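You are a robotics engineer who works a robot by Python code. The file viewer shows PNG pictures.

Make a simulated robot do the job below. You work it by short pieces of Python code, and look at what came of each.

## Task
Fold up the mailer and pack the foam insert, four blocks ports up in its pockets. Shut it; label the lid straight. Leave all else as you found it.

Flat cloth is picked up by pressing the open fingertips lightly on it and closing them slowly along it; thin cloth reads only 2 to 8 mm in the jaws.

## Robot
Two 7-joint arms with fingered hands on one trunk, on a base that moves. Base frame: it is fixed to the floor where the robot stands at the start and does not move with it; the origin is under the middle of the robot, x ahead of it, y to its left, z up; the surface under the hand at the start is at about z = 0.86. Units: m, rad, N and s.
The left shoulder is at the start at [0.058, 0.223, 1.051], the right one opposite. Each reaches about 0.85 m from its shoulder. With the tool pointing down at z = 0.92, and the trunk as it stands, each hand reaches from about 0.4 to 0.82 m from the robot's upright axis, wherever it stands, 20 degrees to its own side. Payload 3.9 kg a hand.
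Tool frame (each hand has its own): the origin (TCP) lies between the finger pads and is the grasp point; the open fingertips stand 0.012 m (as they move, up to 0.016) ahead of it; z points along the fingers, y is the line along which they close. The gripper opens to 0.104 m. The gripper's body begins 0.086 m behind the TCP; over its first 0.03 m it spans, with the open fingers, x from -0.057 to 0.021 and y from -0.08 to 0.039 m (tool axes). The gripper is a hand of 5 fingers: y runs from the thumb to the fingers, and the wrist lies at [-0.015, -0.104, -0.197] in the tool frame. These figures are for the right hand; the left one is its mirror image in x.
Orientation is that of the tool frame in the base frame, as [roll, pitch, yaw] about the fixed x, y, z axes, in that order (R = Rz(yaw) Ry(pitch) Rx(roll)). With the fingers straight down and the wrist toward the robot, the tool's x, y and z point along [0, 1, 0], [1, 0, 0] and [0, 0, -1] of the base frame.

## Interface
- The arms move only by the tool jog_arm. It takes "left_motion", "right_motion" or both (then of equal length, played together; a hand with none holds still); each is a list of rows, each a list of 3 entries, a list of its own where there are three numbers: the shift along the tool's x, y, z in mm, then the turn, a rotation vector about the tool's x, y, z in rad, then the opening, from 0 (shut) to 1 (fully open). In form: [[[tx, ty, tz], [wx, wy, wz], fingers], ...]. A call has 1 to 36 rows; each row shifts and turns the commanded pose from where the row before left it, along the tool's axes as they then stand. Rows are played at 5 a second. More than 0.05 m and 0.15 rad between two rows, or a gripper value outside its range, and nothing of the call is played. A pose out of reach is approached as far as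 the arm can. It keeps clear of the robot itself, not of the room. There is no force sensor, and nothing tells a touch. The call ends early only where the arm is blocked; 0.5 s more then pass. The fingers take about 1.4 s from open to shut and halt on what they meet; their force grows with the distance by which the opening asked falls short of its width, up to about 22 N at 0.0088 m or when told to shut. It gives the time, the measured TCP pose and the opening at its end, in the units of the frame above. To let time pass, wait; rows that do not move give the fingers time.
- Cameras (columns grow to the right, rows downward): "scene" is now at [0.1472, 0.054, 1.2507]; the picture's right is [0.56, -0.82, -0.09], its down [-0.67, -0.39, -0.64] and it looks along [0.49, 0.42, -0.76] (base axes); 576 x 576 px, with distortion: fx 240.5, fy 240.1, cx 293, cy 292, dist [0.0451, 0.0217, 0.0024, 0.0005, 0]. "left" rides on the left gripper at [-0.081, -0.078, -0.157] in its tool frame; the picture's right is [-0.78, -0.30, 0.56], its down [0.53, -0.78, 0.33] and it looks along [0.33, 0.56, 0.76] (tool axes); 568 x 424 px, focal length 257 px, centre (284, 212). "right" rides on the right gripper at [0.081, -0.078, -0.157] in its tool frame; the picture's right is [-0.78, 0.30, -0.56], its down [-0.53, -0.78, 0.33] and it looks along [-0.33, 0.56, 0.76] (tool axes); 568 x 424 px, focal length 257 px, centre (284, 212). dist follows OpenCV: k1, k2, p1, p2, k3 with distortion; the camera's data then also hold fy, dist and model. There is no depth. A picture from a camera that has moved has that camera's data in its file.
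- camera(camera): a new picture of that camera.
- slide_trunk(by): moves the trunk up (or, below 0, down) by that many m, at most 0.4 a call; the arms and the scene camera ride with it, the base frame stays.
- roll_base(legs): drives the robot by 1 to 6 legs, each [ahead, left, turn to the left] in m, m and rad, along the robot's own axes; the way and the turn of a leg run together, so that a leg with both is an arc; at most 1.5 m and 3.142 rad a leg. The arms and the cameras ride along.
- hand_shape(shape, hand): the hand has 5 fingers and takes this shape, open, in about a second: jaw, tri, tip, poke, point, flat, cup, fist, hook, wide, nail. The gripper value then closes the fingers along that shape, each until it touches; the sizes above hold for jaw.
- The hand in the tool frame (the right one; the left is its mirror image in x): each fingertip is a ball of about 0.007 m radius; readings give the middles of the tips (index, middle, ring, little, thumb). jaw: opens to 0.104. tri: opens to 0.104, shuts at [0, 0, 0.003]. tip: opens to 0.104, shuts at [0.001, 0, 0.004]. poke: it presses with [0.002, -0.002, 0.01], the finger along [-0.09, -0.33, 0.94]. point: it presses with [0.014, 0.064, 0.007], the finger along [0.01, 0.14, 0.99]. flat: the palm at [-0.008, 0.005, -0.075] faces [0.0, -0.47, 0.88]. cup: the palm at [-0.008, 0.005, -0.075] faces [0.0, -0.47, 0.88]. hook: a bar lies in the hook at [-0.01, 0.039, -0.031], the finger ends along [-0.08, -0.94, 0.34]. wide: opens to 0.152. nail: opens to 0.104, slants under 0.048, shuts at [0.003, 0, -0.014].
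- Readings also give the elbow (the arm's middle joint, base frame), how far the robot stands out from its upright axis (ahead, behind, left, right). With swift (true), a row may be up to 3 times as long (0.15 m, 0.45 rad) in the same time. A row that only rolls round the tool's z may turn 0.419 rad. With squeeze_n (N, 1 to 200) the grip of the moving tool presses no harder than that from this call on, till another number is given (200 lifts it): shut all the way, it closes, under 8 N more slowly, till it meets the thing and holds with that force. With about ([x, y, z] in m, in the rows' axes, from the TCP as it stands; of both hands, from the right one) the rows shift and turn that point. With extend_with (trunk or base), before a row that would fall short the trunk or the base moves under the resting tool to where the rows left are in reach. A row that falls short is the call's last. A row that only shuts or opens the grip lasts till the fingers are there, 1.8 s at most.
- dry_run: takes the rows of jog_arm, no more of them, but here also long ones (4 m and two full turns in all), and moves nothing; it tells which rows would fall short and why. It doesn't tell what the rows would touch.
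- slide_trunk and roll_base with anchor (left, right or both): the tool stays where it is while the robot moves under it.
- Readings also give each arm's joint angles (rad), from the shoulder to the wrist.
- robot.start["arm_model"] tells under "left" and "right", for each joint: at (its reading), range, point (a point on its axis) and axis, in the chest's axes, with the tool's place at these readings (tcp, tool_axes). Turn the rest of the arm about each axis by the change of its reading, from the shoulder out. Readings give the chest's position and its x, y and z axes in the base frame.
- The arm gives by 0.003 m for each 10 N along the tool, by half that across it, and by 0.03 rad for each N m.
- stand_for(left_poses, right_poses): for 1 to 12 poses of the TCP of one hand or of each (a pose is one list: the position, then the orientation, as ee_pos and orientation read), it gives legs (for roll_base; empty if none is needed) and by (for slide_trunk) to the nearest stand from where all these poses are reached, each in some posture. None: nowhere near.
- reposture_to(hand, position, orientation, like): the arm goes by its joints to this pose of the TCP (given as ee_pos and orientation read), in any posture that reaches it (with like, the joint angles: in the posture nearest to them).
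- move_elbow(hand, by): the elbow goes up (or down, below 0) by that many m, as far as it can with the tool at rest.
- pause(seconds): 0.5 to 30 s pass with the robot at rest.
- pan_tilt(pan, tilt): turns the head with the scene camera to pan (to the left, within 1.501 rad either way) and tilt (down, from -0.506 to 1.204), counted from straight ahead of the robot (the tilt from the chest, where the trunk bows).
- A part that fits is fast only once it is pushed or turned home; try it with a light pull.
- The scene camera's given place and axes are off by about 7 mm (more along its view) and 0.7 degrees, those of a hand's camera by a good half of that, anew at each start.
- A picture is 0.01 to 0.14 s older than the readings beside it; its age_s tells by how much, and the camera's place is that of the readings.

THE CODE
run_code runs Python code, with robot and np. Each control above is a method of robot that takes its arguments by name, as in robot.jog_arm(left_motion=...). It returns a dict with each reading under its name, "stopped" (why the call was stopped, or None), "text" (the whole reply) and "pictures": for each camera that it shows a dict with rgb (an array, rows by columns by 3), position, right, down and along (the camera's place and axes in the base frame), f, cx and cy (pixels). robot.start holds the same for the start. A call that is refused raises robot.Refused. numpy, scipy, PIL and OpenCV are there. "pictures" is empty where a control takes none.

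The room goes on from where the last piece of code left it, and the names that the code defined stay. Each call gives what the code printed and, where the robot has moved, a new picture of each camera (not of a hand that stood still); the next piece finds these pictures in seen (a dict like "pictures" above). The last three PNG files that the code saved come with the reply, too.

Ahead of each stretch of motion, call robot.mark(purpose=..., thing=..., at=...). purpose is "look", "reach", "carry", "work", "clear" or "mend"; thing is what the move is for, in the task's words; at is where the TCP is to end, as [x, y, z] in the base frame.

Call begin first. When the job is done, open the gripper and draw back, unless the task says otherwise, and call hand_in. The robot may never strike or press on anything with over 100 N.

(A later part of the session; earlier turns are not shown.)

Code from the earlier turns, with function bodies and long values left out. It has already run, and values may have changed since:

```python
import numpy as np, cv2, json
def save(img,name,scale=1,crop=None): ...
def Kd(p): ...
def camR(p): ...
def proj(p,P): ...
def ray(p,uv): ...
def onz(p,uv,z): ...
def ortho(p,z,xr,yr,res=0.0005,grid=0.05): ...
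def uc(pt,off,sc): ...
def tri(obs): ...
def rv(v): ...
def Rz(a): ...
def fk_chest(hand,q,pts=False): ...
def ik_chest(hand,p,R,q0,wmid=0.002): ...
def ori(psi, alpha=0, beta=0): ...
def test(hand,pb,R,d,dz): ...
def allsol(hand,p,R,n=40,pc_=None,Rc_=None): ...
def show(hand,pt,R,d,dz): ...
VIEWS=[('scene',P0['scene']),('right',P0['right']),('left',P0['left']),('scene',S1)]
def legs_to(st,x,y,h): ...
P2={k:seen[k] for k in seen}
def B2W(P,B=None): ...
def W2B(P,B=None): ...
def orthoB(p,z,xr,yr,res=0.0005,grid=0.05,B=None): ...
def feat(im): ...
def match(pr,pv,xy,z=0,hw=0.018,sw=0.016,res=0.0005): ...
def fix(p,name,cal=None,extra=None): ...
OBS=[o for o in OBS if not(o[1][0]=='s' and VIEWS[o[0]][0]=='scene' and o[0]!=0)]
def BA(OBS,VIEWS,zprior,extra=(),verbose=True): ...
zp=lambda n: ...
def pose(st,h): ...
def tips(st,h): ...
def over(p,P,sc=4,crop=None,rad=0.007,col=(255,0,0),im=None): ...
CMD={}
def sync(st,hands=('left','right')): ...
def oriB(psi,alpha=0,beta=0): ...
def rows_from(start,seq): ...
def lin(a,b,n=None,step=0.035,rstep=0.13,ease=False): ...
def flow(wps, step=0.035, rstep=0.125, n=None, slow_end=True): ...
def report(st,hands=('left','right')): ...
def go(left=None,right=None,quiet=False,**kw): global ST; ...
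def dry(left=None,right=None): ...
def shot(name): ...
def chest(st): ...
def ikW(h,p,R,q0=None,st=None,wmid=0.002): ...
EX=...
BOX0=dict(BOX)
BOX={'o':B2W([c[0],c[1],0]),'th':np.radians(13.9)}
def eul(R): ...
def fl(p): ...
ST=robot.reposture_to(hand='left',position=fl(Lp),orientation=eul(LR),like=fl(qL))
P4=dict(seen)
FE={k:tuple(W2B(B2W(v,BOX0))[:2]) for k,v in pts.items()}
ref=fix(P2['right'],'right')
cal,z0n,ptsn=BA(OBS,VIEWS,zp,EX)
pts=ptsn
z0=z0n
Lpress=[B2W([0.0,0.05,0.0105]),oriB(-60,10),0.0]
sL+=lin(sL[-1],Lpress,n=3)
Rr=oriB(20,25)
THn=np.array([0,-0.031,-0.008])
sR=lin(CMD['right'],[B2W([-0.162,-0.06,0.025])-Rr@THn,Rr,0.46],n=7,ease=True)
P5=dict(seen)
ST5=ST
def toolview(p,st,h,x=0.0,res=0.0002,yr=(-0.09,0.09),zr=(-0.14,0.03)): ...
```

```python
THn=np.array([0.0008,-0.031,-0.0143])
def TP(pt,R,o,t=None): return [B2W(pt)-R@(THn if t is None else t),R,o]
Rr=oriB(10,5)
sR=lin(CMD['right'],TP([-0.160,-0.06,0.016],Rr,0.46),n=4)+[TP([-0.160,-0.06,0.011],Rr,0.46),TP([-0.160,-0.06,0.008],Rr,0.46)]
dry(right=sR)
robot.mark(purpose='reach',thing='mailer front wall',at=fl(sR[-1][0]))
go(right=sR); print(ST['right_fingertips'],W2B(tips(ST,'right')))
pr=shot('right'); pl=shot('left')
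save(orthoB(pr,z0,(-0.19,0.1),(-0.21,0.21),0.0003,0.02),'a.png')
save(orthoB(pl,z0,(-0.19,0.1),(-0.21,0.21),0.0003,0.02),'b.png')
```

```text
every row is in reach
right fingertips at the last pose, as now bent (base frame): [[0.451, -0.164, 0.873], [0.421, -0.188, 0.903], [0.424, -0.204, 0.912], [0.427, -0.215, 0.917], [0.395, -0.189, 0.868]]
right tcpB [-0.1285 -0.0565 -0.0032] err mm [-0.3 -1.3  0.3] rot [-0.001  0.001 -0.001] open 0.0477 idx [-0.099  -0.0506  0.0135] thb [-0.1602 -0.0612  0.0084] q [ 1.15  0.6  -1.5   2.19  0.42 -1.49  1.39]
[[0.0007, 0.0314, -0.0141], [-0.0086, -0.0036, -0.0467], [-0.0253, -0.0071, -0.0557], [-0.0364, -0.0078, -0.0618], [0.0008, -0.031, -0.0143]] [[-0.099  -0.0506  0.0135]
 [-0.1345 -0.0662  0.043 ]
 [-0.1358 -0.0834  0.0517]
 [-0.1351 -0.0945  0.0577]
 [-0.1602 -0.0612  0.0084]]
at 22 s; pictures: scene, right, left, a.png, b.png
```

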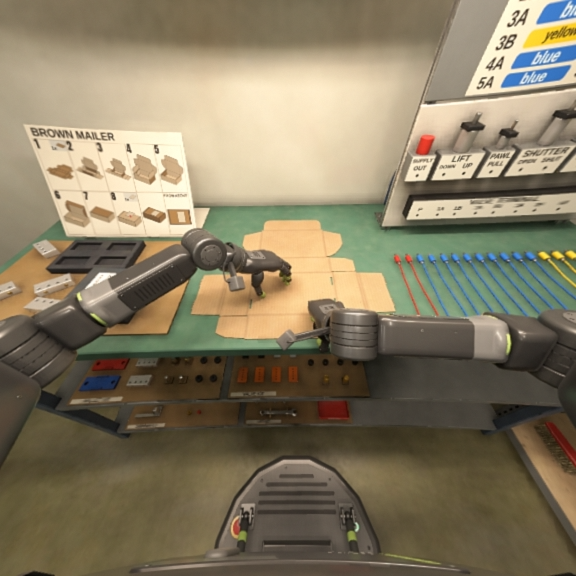

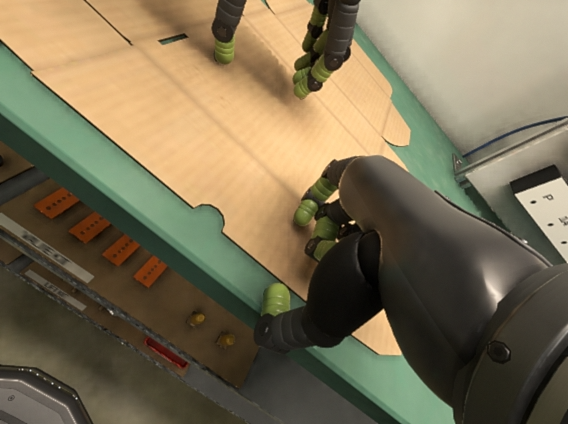

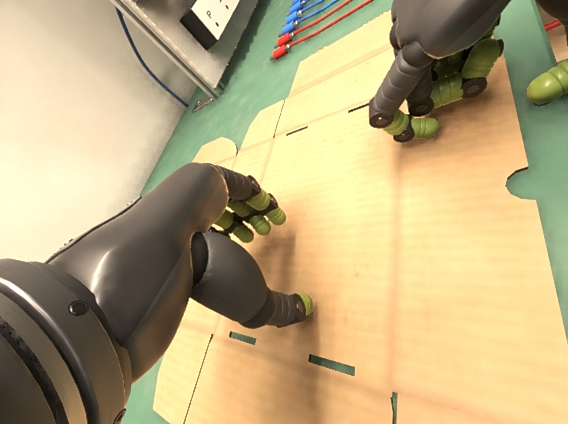

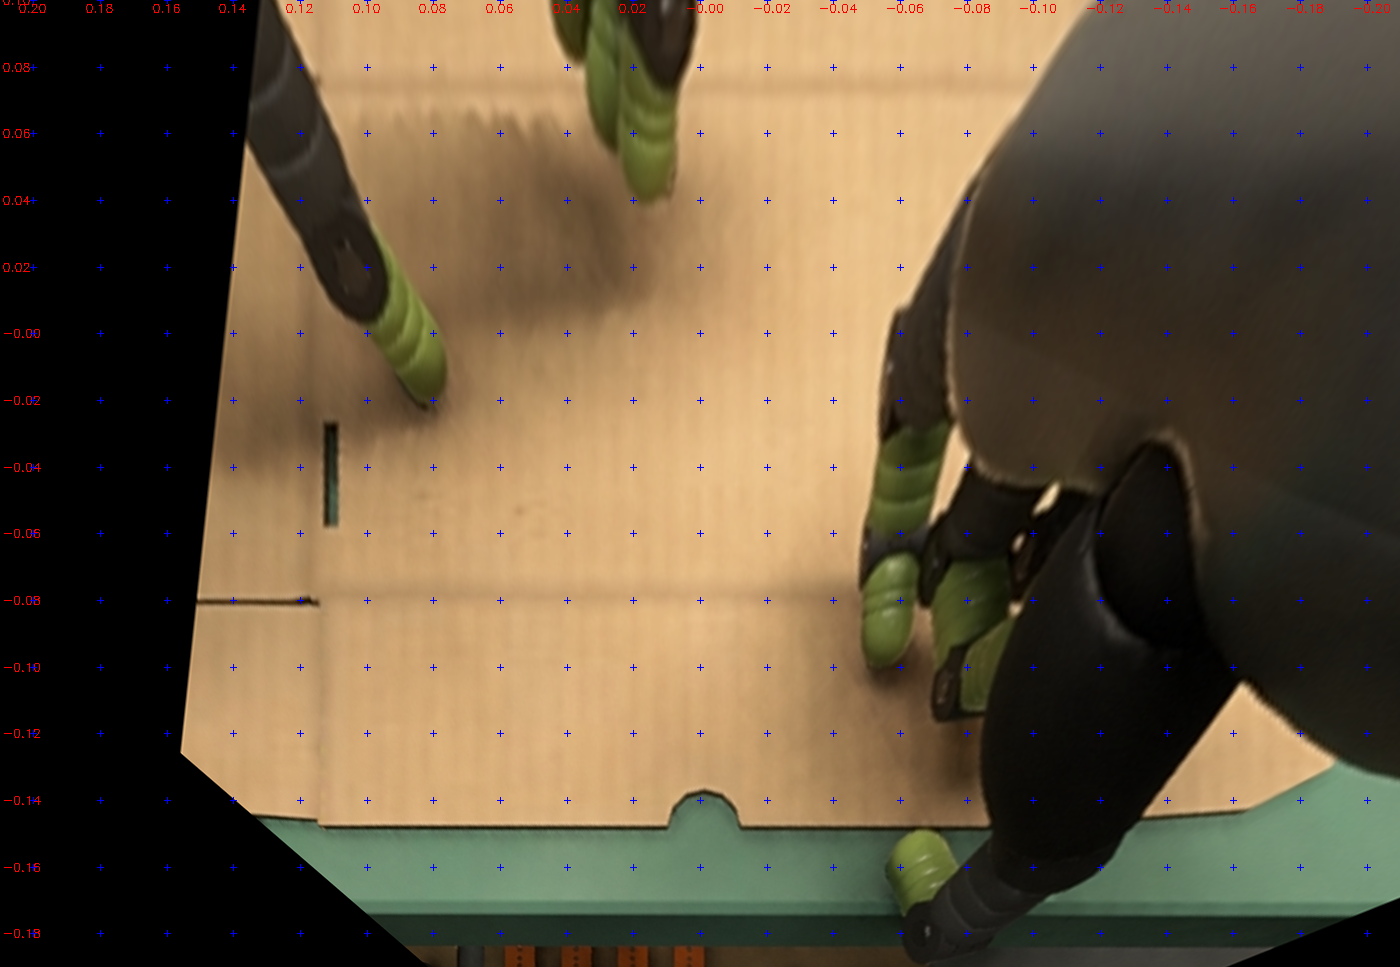

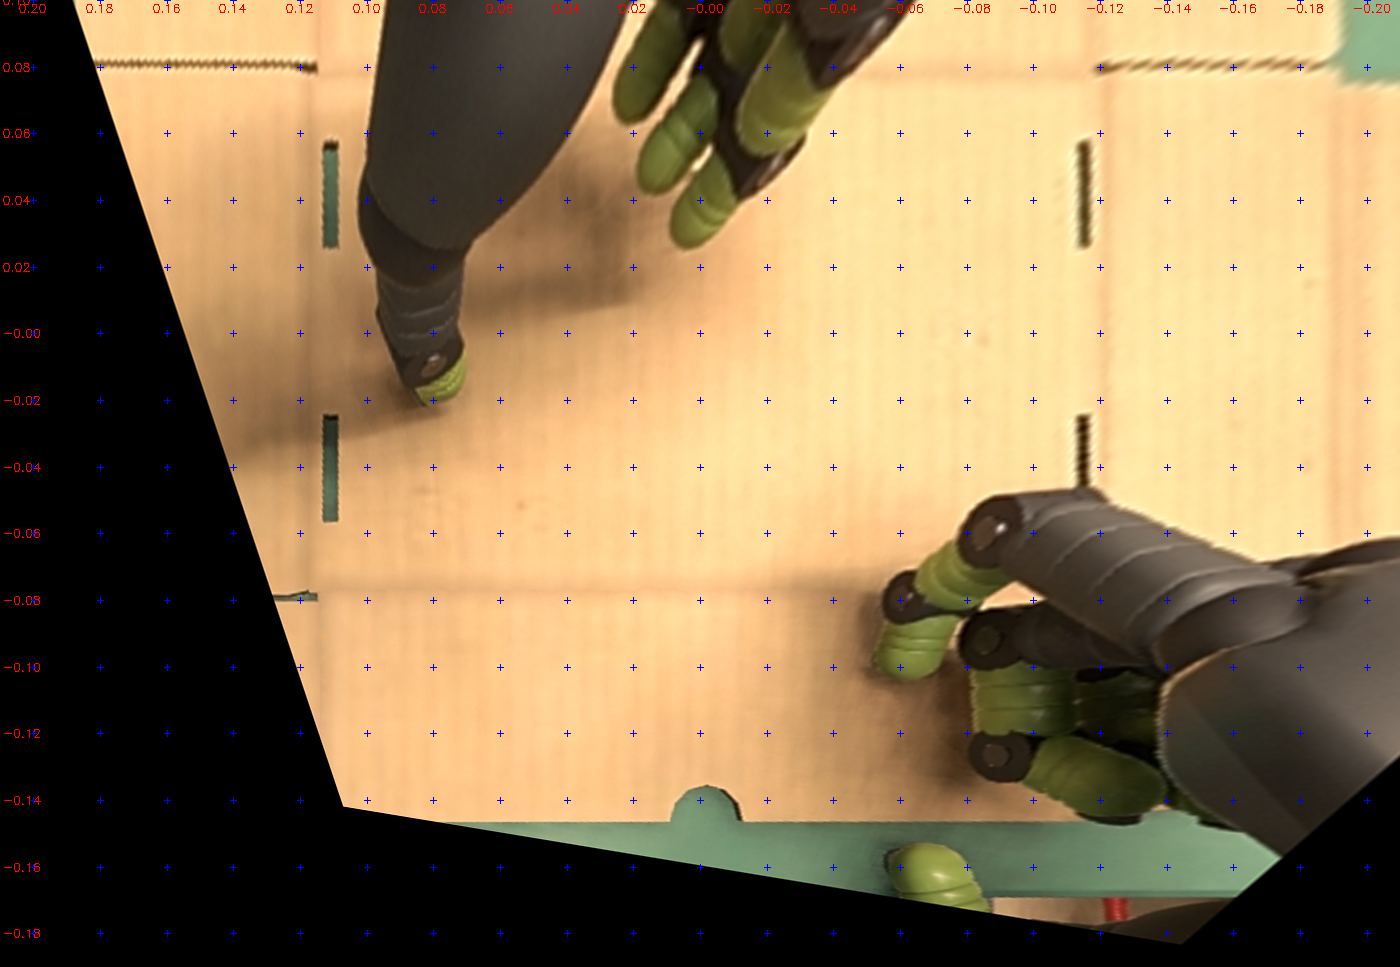

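```python
robot.mark(purpose='work',thing='mailer front wall',at=fl(TP([-0.149,-0.06,0.006],Rr,0.46)[0]))
go(right=[TP([-0.158,-0.06,0.006],Rr,0.46),TP([-0.153,-0.06,0.006],Rr,0.46),TP([-0.149,-0.06,0.006],Rr,0.46)]); print(ST['right_fingertips'])
pr=shot('right'); pl=shot('left')
save(pl['rgb'],'a.png',8,(470,30,568,140))
save(pr['rgb'],'b.png',8,(200,220,340,360))
save(orthoB(pl,z0,(-0.19,0.1),(-0.21,0.21),0.0003,0.02),'c.png')
```

```text
right tcpB [-0.1183 -0.0538 -0.0043] err mm [-1.1  1.5  1.2] rot [-0.001  0.002  0.001] open 0.048 idx [-0.0888 -0.0478  0.0124] thb [-0.1511 -0.058   0.0063] q [ 1.16  0.59 -1.49  2.15  0.44 -1.47  1.37]
[[0.0007, 0.0314, -0.0141], [-0.0086, -0.0036, -0.0467], [-0.0253, -0.0071, -0.0557], [-0.0364, -0.0078, -0.0618], [0.0015, -0.032, -0.0134]]
at 23 s; pictures: scene, right, left, a.png, b.png, c.png
```

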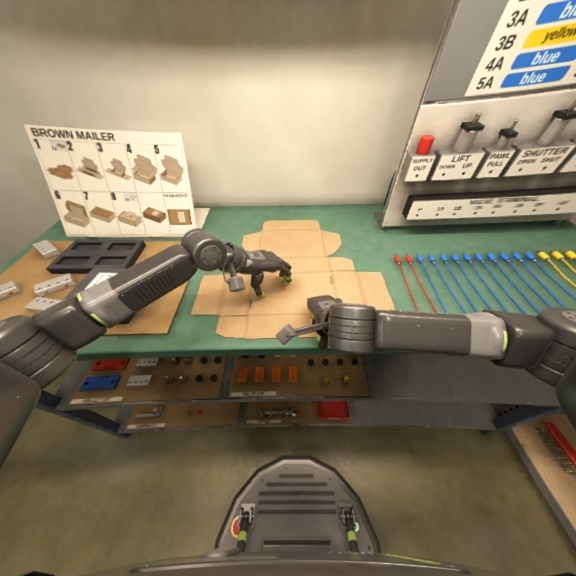

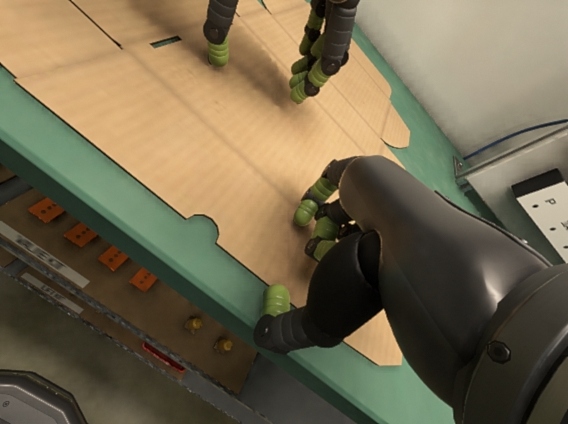

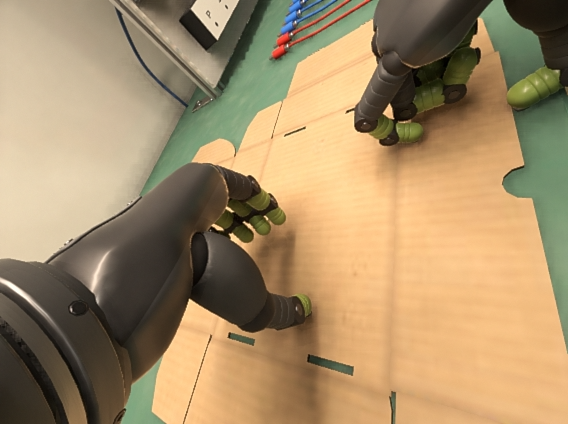

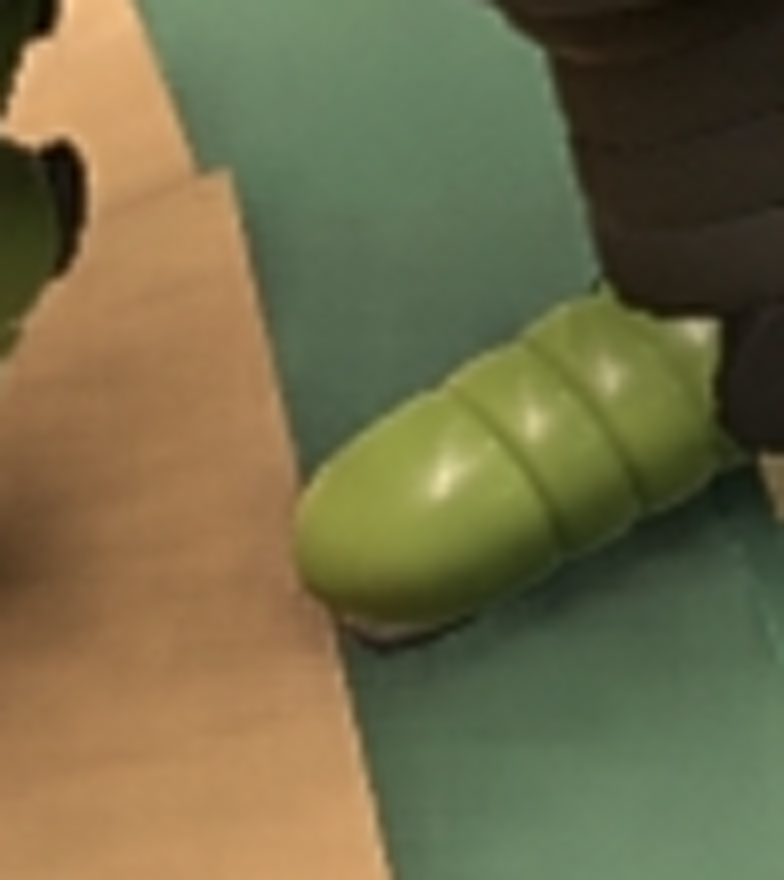

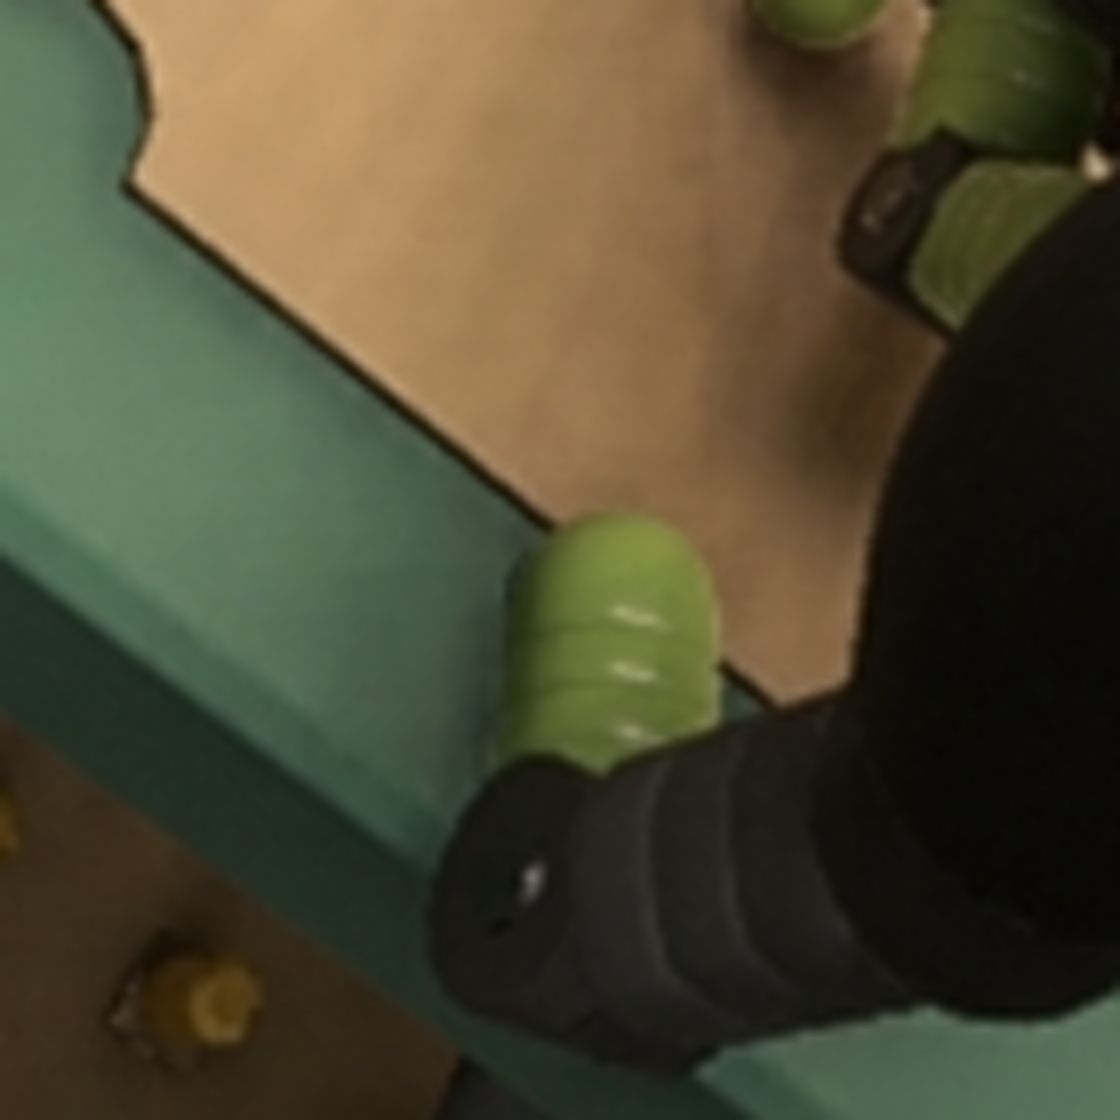

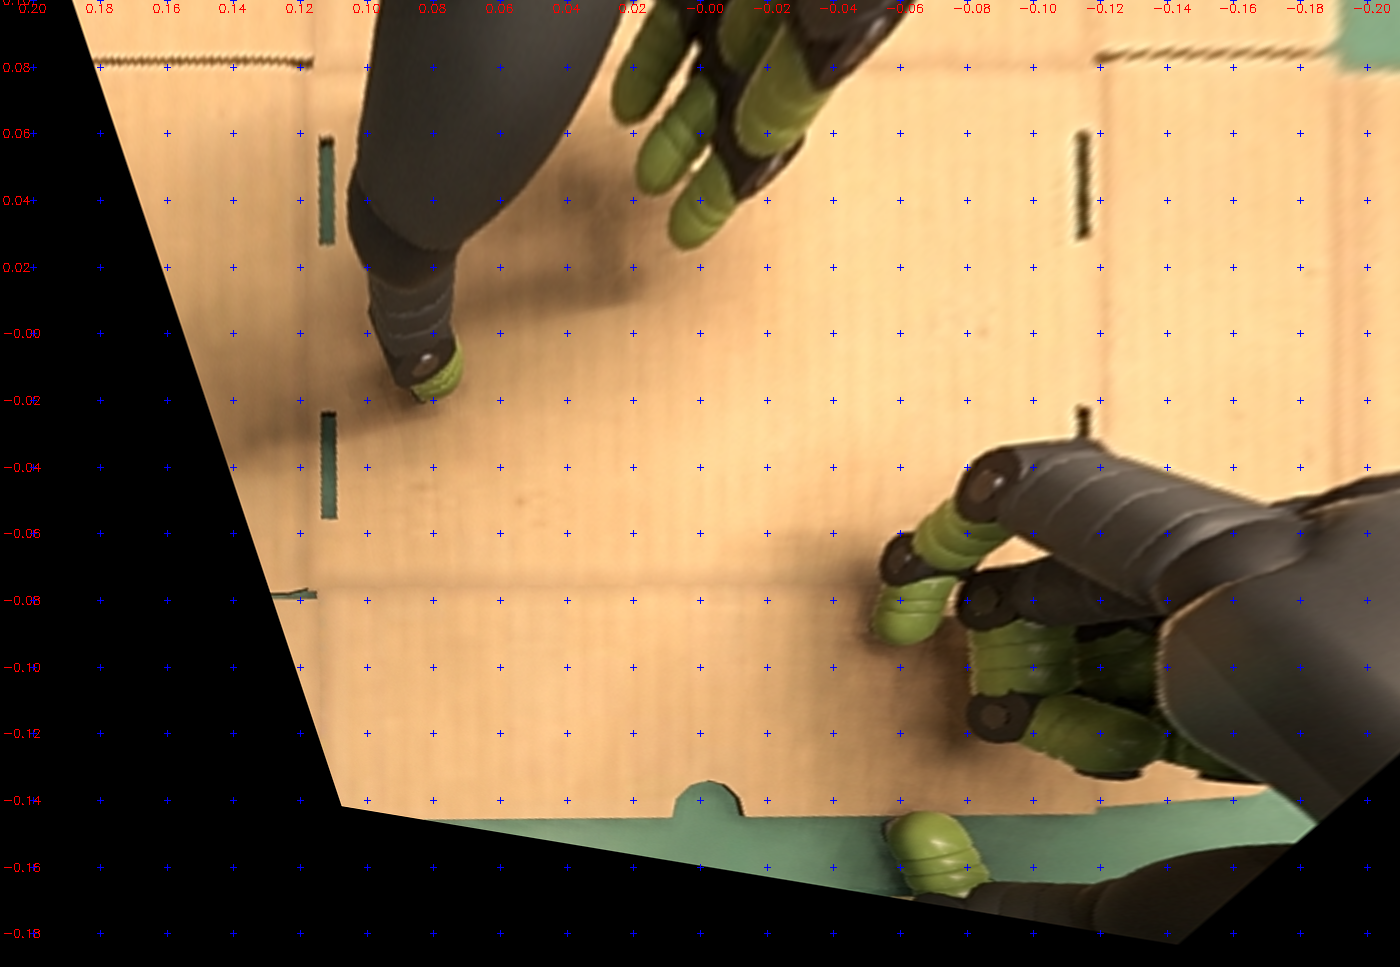

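```python
def edgept(phi,pre=0.0025,off=(-0.0065,0.0042)):
    f=np.radians(phi); r_=0.070-pre
    return [-0.0745-r_*np.cos(f)+off[0],-0.06,0.002+r_*np.sin(f)+off[1]]
seq=[TP(edgept(a),Rr,0.46) for a in(2,5,9,14,20,27,34)]
robot.mark(purpose='work',thing='mailer front wall',at=fl(seq[-1][0]))
go(right=seq); print(ST['right_fingertips'])
```

```text
right tcpB [-0.105  -0.0555  0.0325] err mm [ 0.1 -0.3  0.1] rot [-0.003  0.001 -0.001] open 0.0483 idx [-0.0756 -0.0496  0.0492] thb [-0.1365 -0.0598  0.0441] q [ 1.24  0.59 -1.44  2.15  0.54 -1.5   1.34]
[[0.0007, 0.0314, -0.0141], [-0.0086, -0.0036, -0.0467], [-0.0253, -0.0071, -0.0557], [-0.0364, -0.0078, -0.0618], [0.0012, -0.0306, -0.0143]]
at 25 s; pictures: scene, right
```

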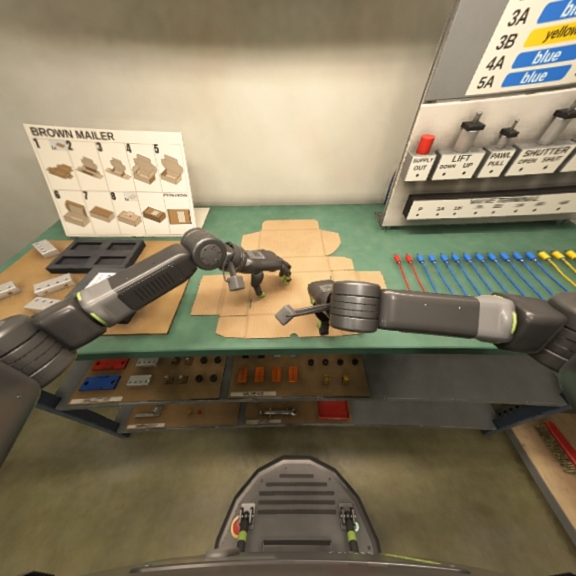

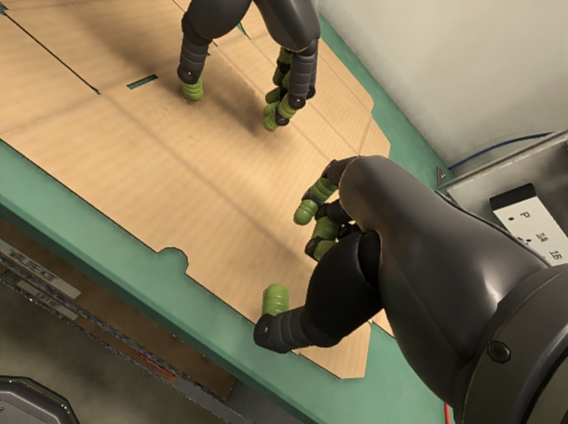

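```python
pr=shot('right'); pl=shot('left')
save(orthoB(pr,z0,(-0.19,0.1),(-0.21,0.21),0.0003,0.02),'a.png')
save(orthoB(pl,z0,(-0.19,0.1),(-0.21,0.21),0.0003,0.02),'b.png')
save(toolview(pl,ST,'right',res=0.0001,yr=(-0.07,0.07),zr=(-0.06,0.01)),'c.png')
print(W2B(pl['position']),W2B(pr['position']))
```

```text
[-0.1282  0.1016  0.1684] [-0.2078  0.0054  0.1791]
at 25 s; pictures: a.png, b.png, c.png
```

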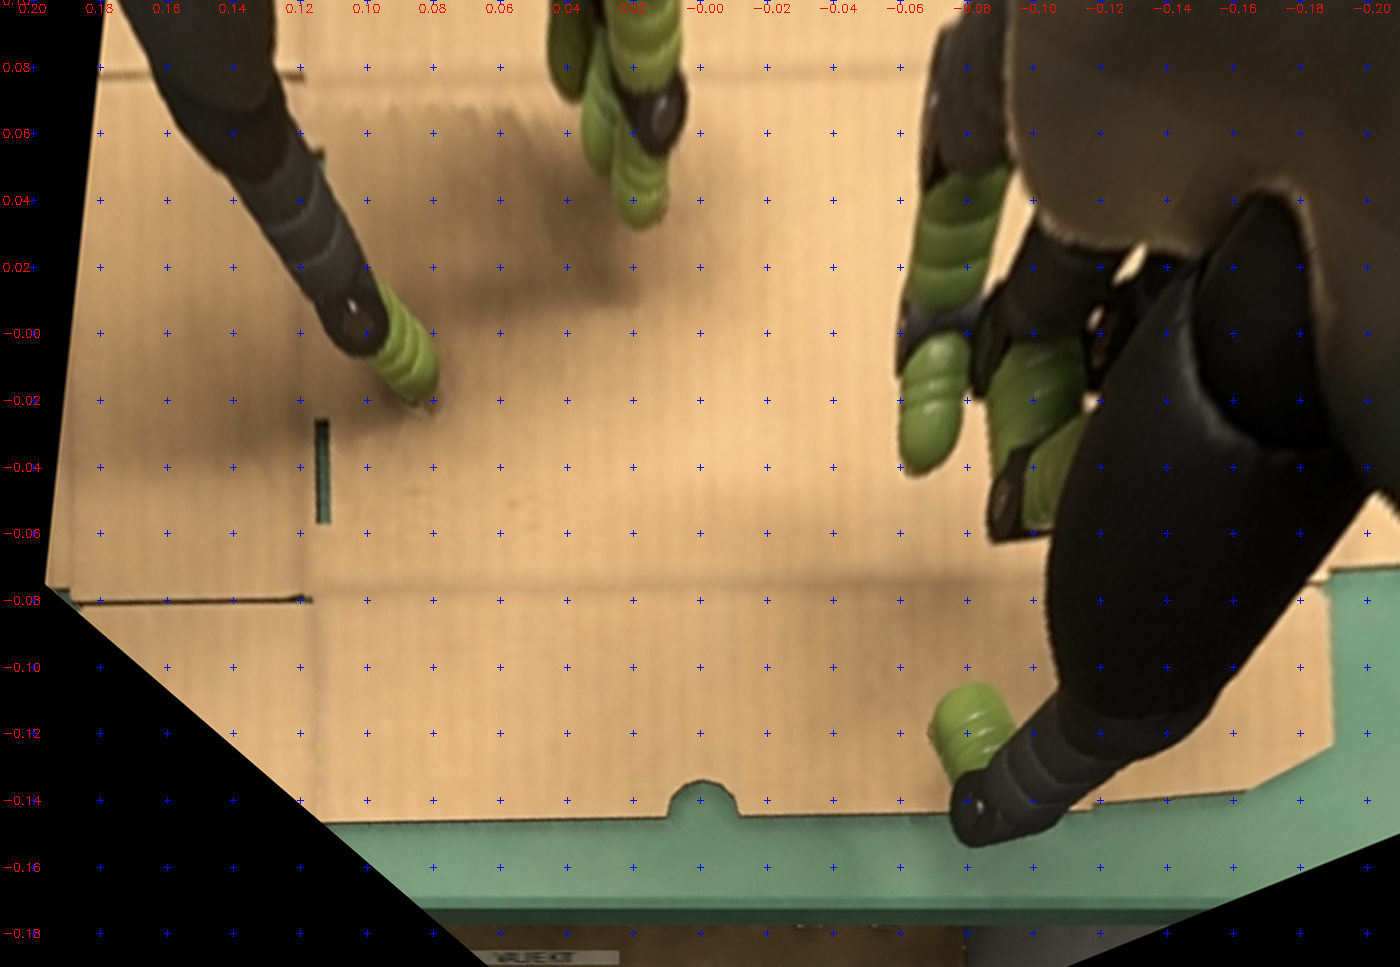

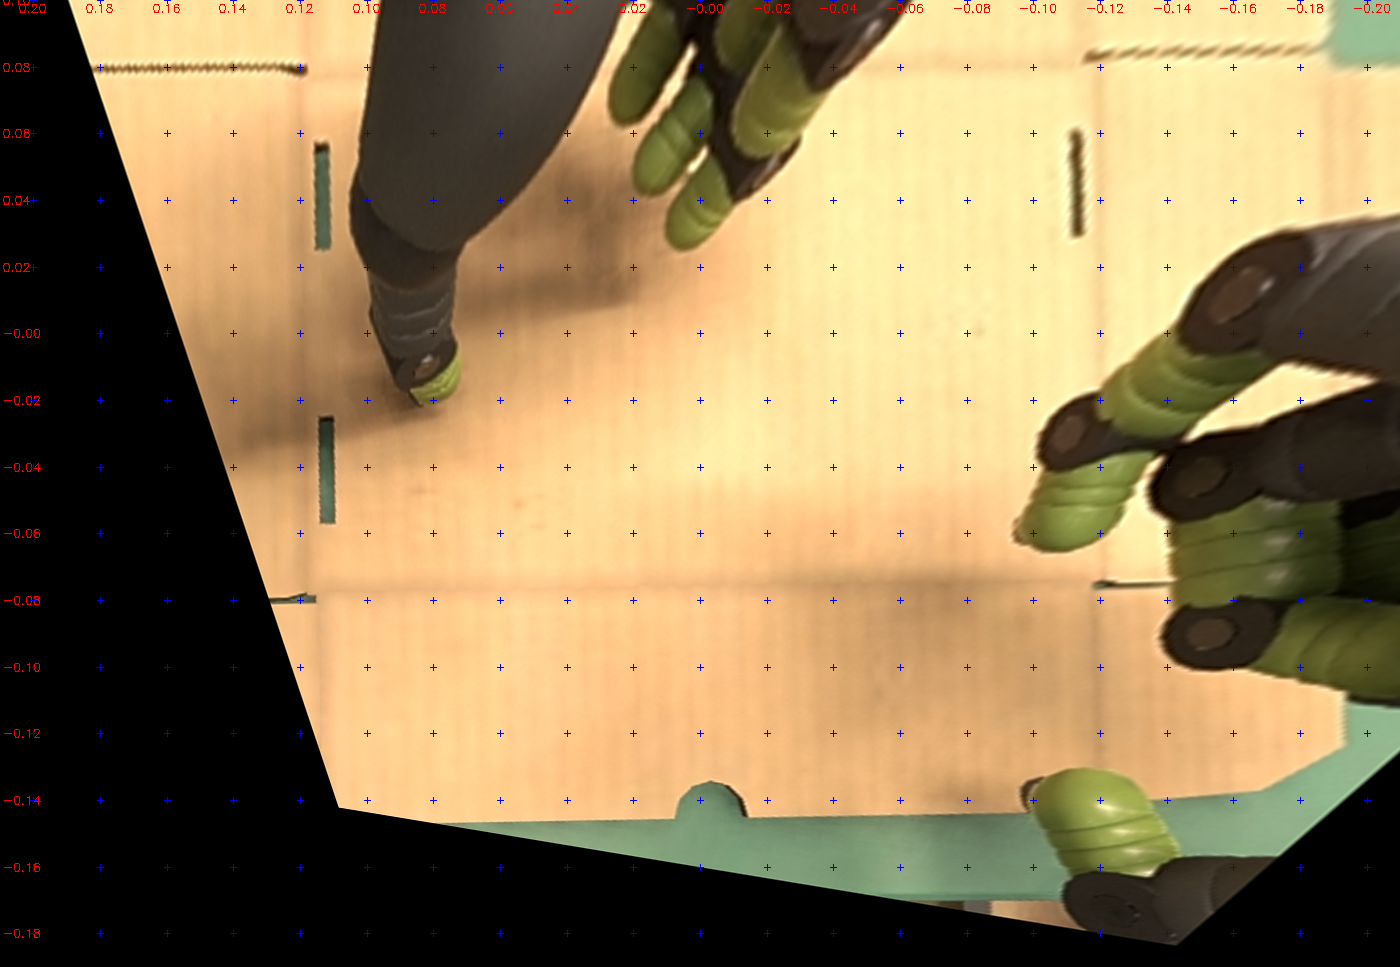

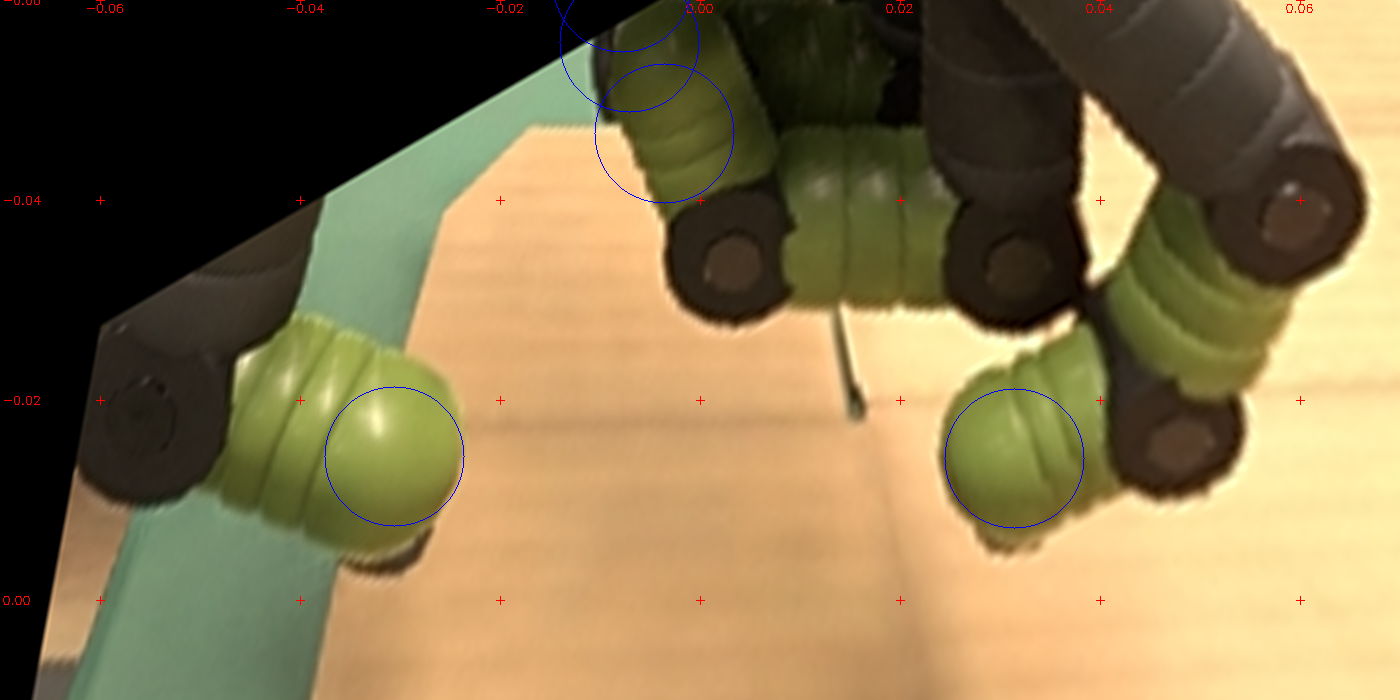

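```python
BOX={'o':B2W([0.002,0,0]),'th':BOX['th']+np.radians(1.0)}
def pivot(c,t,R1,d=(0,0,0),o=None):
    pt=c[0]+c[1]@np.array(t); return [pt+Rz(BOX['th'])@np.array(d,float)-R1@np.array(t),R1,c[2] if o is None else o]
tl=np.array(ST['left_fingertips'][4])
L1=pivot(CMD['left'],tl,oriB(-61,1.5),(0,0,-0.0035))
sL=lin(CMD['left'],L1,n=4)
Y=-0.04; ps=10
sR=flow([CMD['right'],TP([-0.155,Y-0.005,0.028],oriB(ps,5),0.46),TP([-0.160,Y,0.013],oriB(ps,5),0.46)],step=0.012)
sR+=[TP([-0.159,Y,0.0055],oriB(ps,5),0.46),TP([-0.154,Y,0.0055],oriB(ps,5),0.46),TP([-0.150,Y,0.0055],oriB(ps,5),0.46)]
roll=[(11,0.0057,-0.1498),(17,0.0062,-0.1498),(23,0.0075,-0.1498),(29,0.010,-0.1498),(35,0.013,-0.1495),(40,0.017,-0.1488)]
sR2=[TP([x,Y,z],oriB(ps,a),0.46) for a,z,x in roll]
dry(right=sR+sR2)
```

```text
every row is in reach
right fingertips at the last pose, as now bent (base frame): [[0.447, -0.149, 0.916], [0.408, -0.178, 0.919], [0.407, -0.196, 0.924], [0.408, -0.208, 0.928], [0.404, -0.169, 0.877]]
at 25 s; pictures: scene
```

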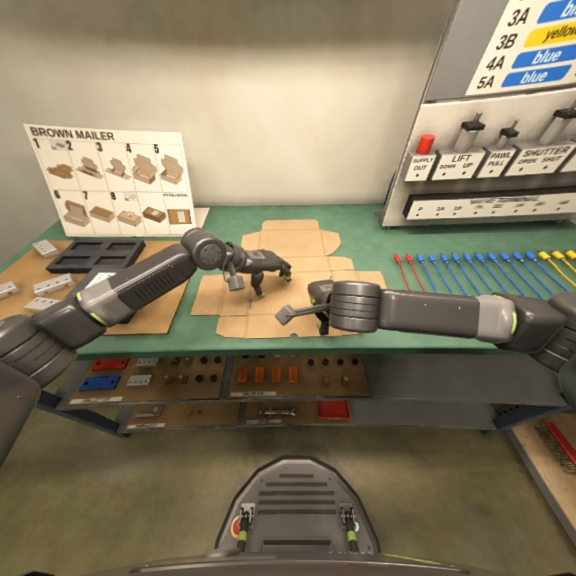

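```python
robot.mark(purpose='mend',thing='mailer front wall',at=fl(sR2[-1][0]))
go(left=sL,right=sR+sR2); print(ST['right_fingertips'],W2B(tips(ST,'left')))
pr=shot('right'); pl=shot('left')
save(pl['rgb'],'a.png',6,(400,10,568,220))
save(pr['rgb'],'b.png',5,(150,200,400,400))
```

```text
left tcpB [-0.002   0.0494  0.0149] err mm [-0.4 -0.6  6.5] rot [ 0.004 -0.001  0.004] open 0.0577 idx [0.0098 0.0157 0.0117] thb [-0.0203  0.0819  0.0109] q [ 1.19  0.54 -1.19  1.51  1.31 -1.02 -0.19]
right tcpB [-0.1187 -0.0346  0.0259] err mm [-2.5  0.4 -0.1] rot [-0.     0.007  0.002] open 0.0483 idx [-0.1038 -0.0313  0.0568] thb [-0.1515 -0.0398  0.016 ] q [ 1.02  0.59 -1.72  2.26 -0.46 -1.51  1.6 ]
[[0.0007, 0.0314, -0.0141], [-0.0086, -0.0036, -0.0467], [-0.0253, -0.0071, -0.0557], [-0.0364, -0.0078, -0.0618], [0.0007, -0.0319, -0.0135]] [[ 0.0098  0.0157  0.0117]
 [ 0.025   0.0224  0.0121]
 [ 0.0402  0.031   0.0149]
 [ 0.0542  0.0368  0.028 ]
 [-0.0203  0.0819  0.0109]]
at 28 s; pictures: scene, right, left, a.png, b.png
```

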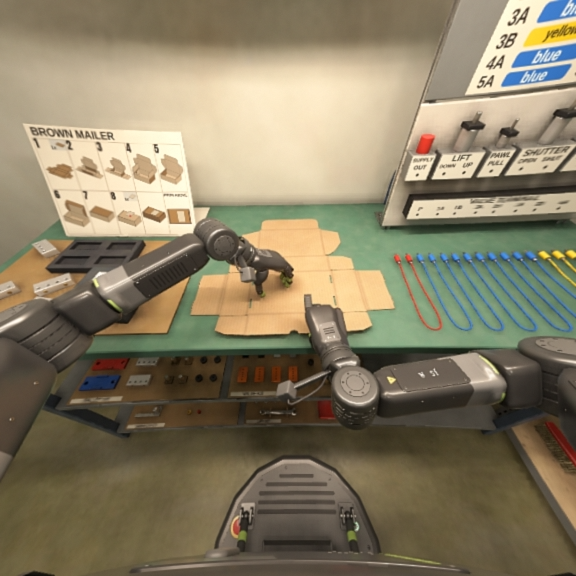

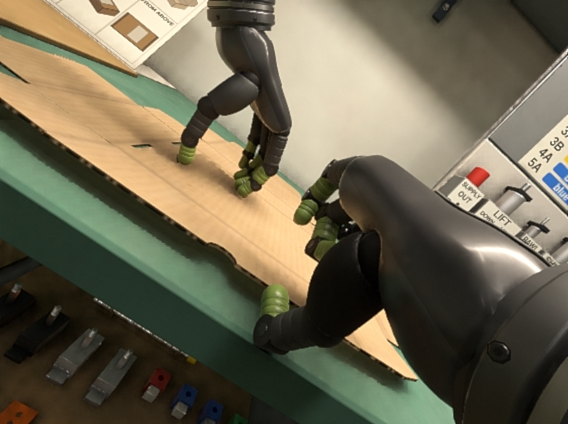

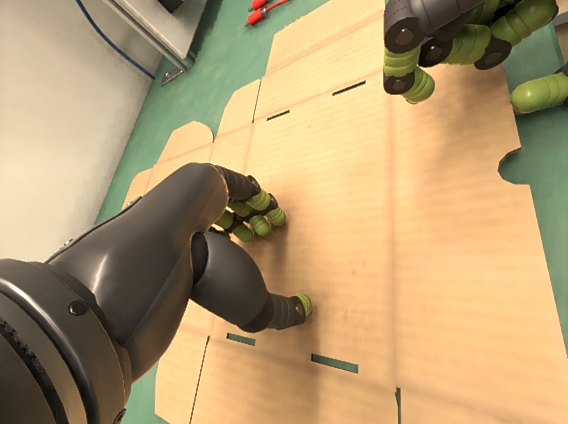

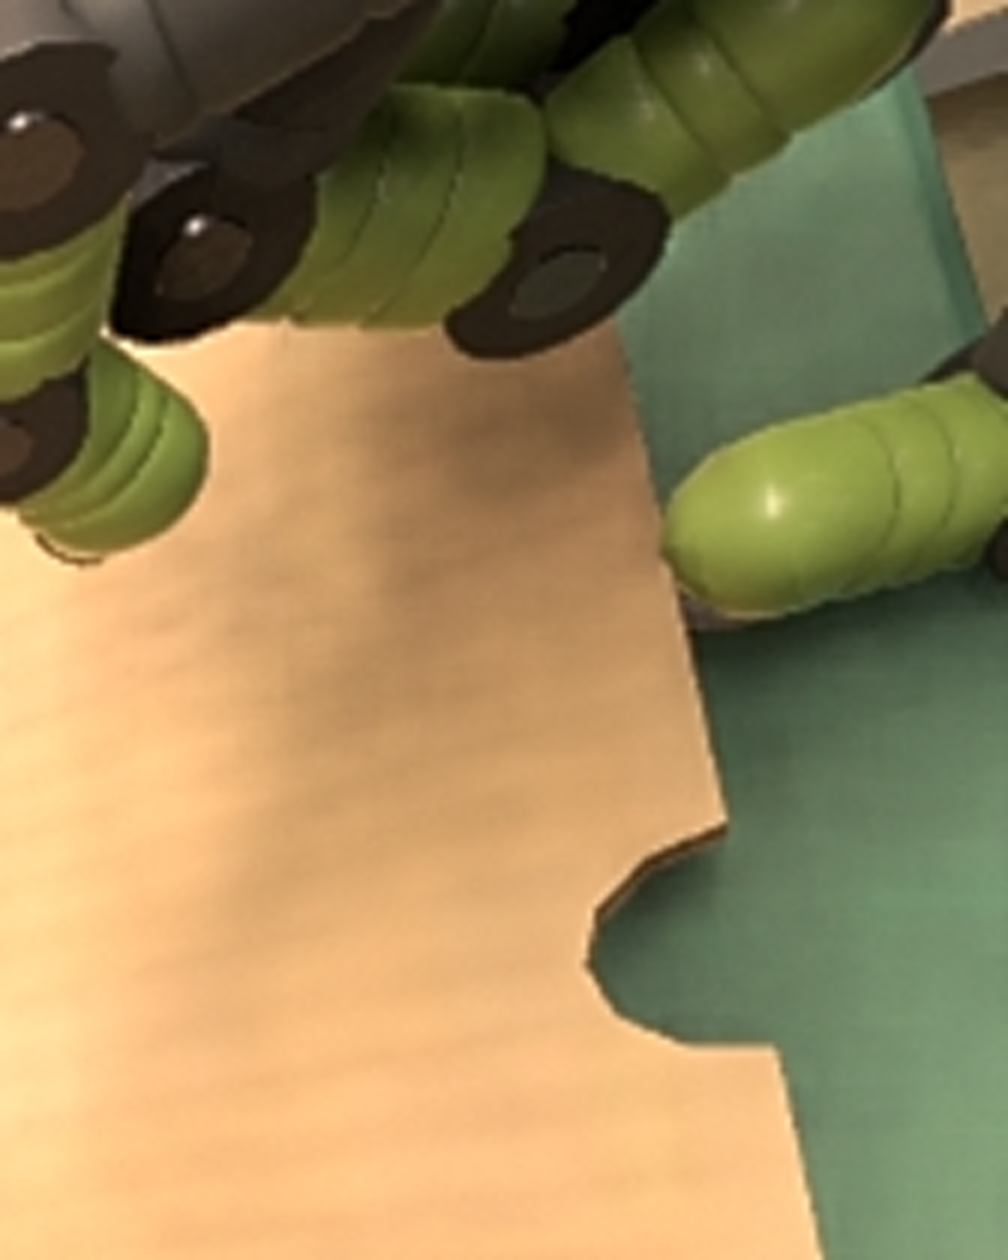

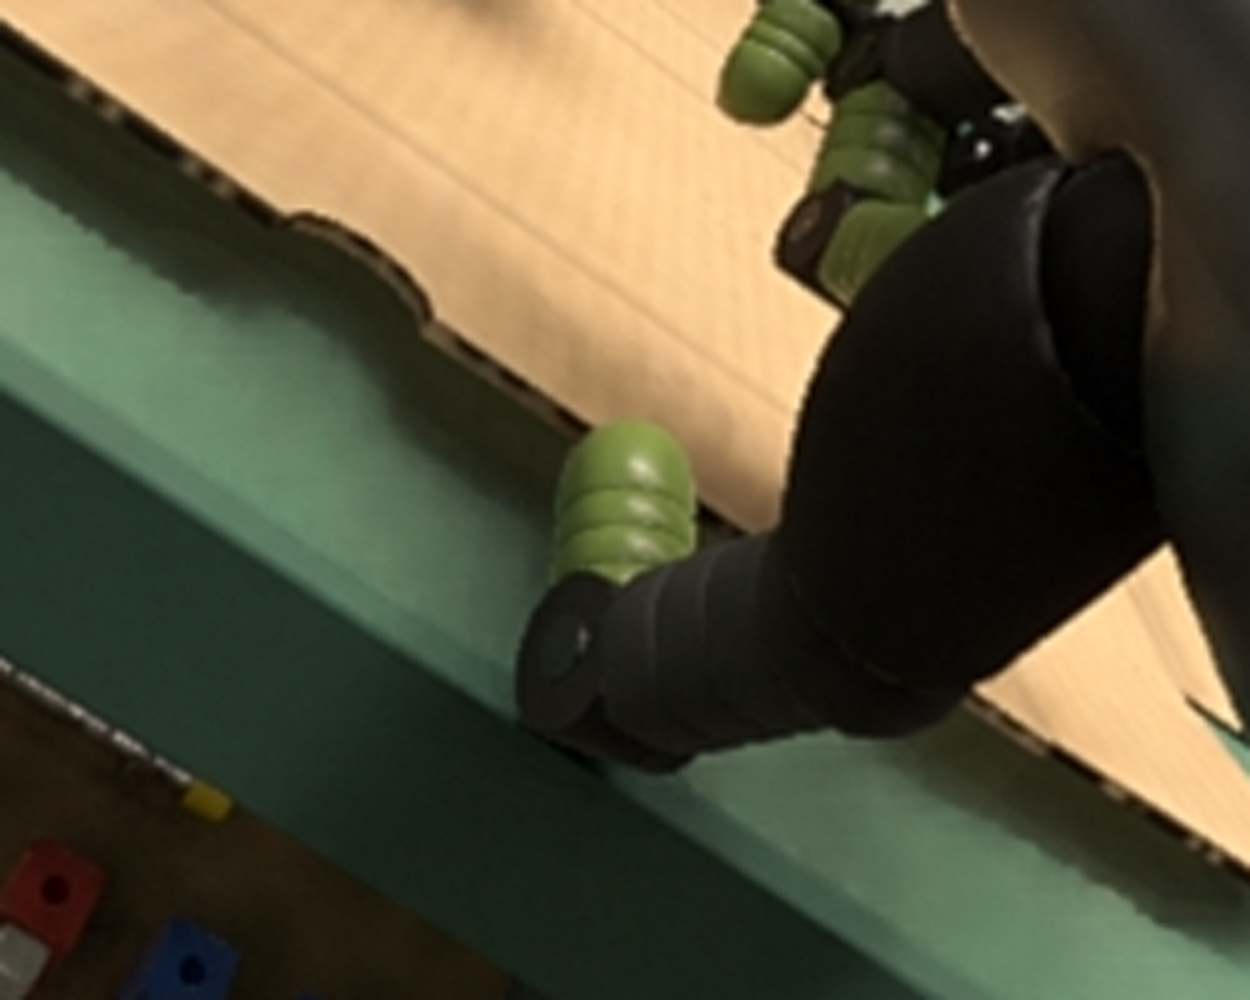

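```python
def arc2(phi,rho,h):
    f=np.radians(phi); return -rho*np.cos(f)-h*np.sin(f), rho*np.sin(f)-h*np.cos(f)
XC=-0.0765
plan=[(16,0.0745,0.0002),(24,0.0745,0.0012),(33,0.0745,0.0024),(43,0.0742,0.0037),(54,0.0738,0.005),(65,0.0728,0.006),(76,0.071,0.007),(86,0.068,0.0075),(96,0.065,0.008),(104,0.063,0.008),(110,0.063,0.008)]
seq=[]
for i,(ph,rho,h) in enumerate(plan):
    a,b=arc2(ph,rho,h); seq.append(TP([XC+a,Y,0.002+b],oriB(max(0,10-1.5*(i+1)),40),0.46))
print(W2B(CMD['right'][0]+CMD['right'][1]@THn),[np.round(W2B(w[0]+w[1]@THn),4) for w in seq[:2]])
dry(right=seq)
robot.mark(purpose='work',thing='mailer front wall',at=fl(seq[-1][0]))
go(right=seq); print(ST['right_fingertips'])
pl=shot('left')
```

```text
[-0.1488 -0.04    0.017 ] [array([-0.1482, -0.04  ,  0.0223]), array([-0.145 , -0.04  ,  0.0312])]
every row is in reach
right fingertips at the last pose, as now bent (base frame): [[0.534, -0.134, 0.963], [0.49, -0.156, 0.966], [0.486, -0.174, 0.971], [0.485, -0.186, 0.975], [0.487, -0.147, 0.923]]
right tcpB [-0.0294 -0.0412  0.0725] err mm [ 0.2 -0.4 -0.4] rot [-0.001 -0.004 -0.001] open 0.0477 idx [-0.0145 -0.0405  0.1036] thb [-0.0624 -0.0405  0.0622] q [ 1.12  0.49 -1.53  2.06 -0.26 -1.54  1.53]
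[[0.0007, 0.0314, -0.0141], [-0.0086, -0.0036, -0.0467], [-0.0253, -0.0071, -0.0557], [-0.0364, -0.0078, -0.0618], [0.0007, -0.0319, -0.0135]]
at 31 s; pictures: scene, right
```

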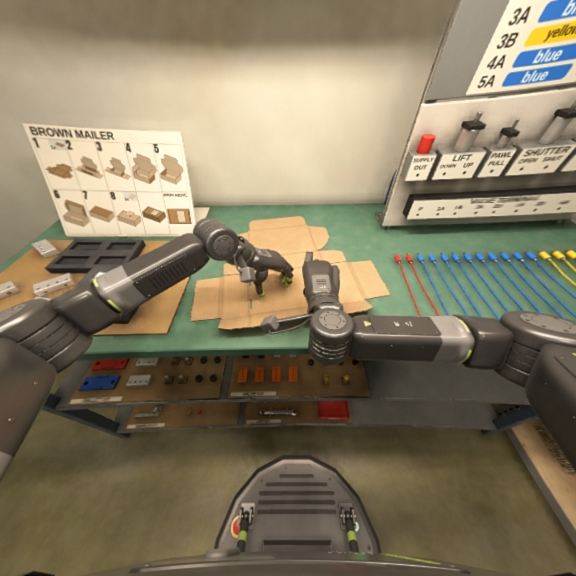

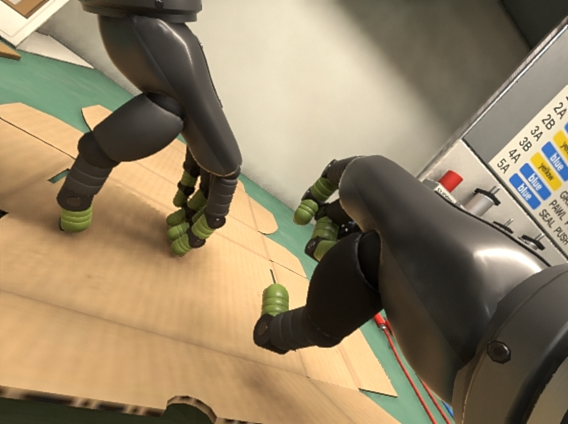

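```python
pr=shot('right'); pl=shot('left'); ps_=shot('scene')
save(orthoB(pl,z0,(-0.19,0.2),(-0.3,0.21),0.0004,0.02),'a.png')
save(orthoB(ps_,z0,(-0.22,0.4),(-0.36,0.36),0.0006,0.05),'b.png')
save(pl['rgb'],'c.png',2)
report(ST); print(W2B(tips(ST,'left')),ST['left_fingertips'])
```

```text
left tcpB [0.0014 0.0513 0.0148] err mm [3.  1.3 6.4] rot [ 0.004 -0.006 -0.   ] open 0.0582 idx [0.013  0.0176 0.0117] thb [-0.0158  0.0845  0.0106] q [ 1.19  0.54 -1.19  1.51  1.31 -1.02 -0.19]
right tcpB [-0.0294 -0.0412  0.0725] err mm [ 0.2 -0.4 -0.4] rot [-0.001 -0.004 -0.001] open 0.0477 idx [-0.0145 -0.0405  0.1036] thb [-0.0624 -0.0405  0.0622] q [ 1.12  0.49 -1.53  2.06 -0.26 -1.54  1.53]
[[ 0.013   0.0176  0.0117]
 [ 0.0283  0.0242  0.0121]
 [ 0.0435  0.0327  0.015 ]
 [ 0.0575  0.0384  0.0282]
 [-0.0158  0.0845  0.0106]] [[-0.0062, 0.035, 0.004], [0.0104, 0.0366, 0.0037], [0.0278, 0.0366, 0.0009], [0.0429, 0.0387, -0.0121], [0.001, -0.0375, 0.0032]]
at 31 s; pictures: a.png, b.png, c.png
```

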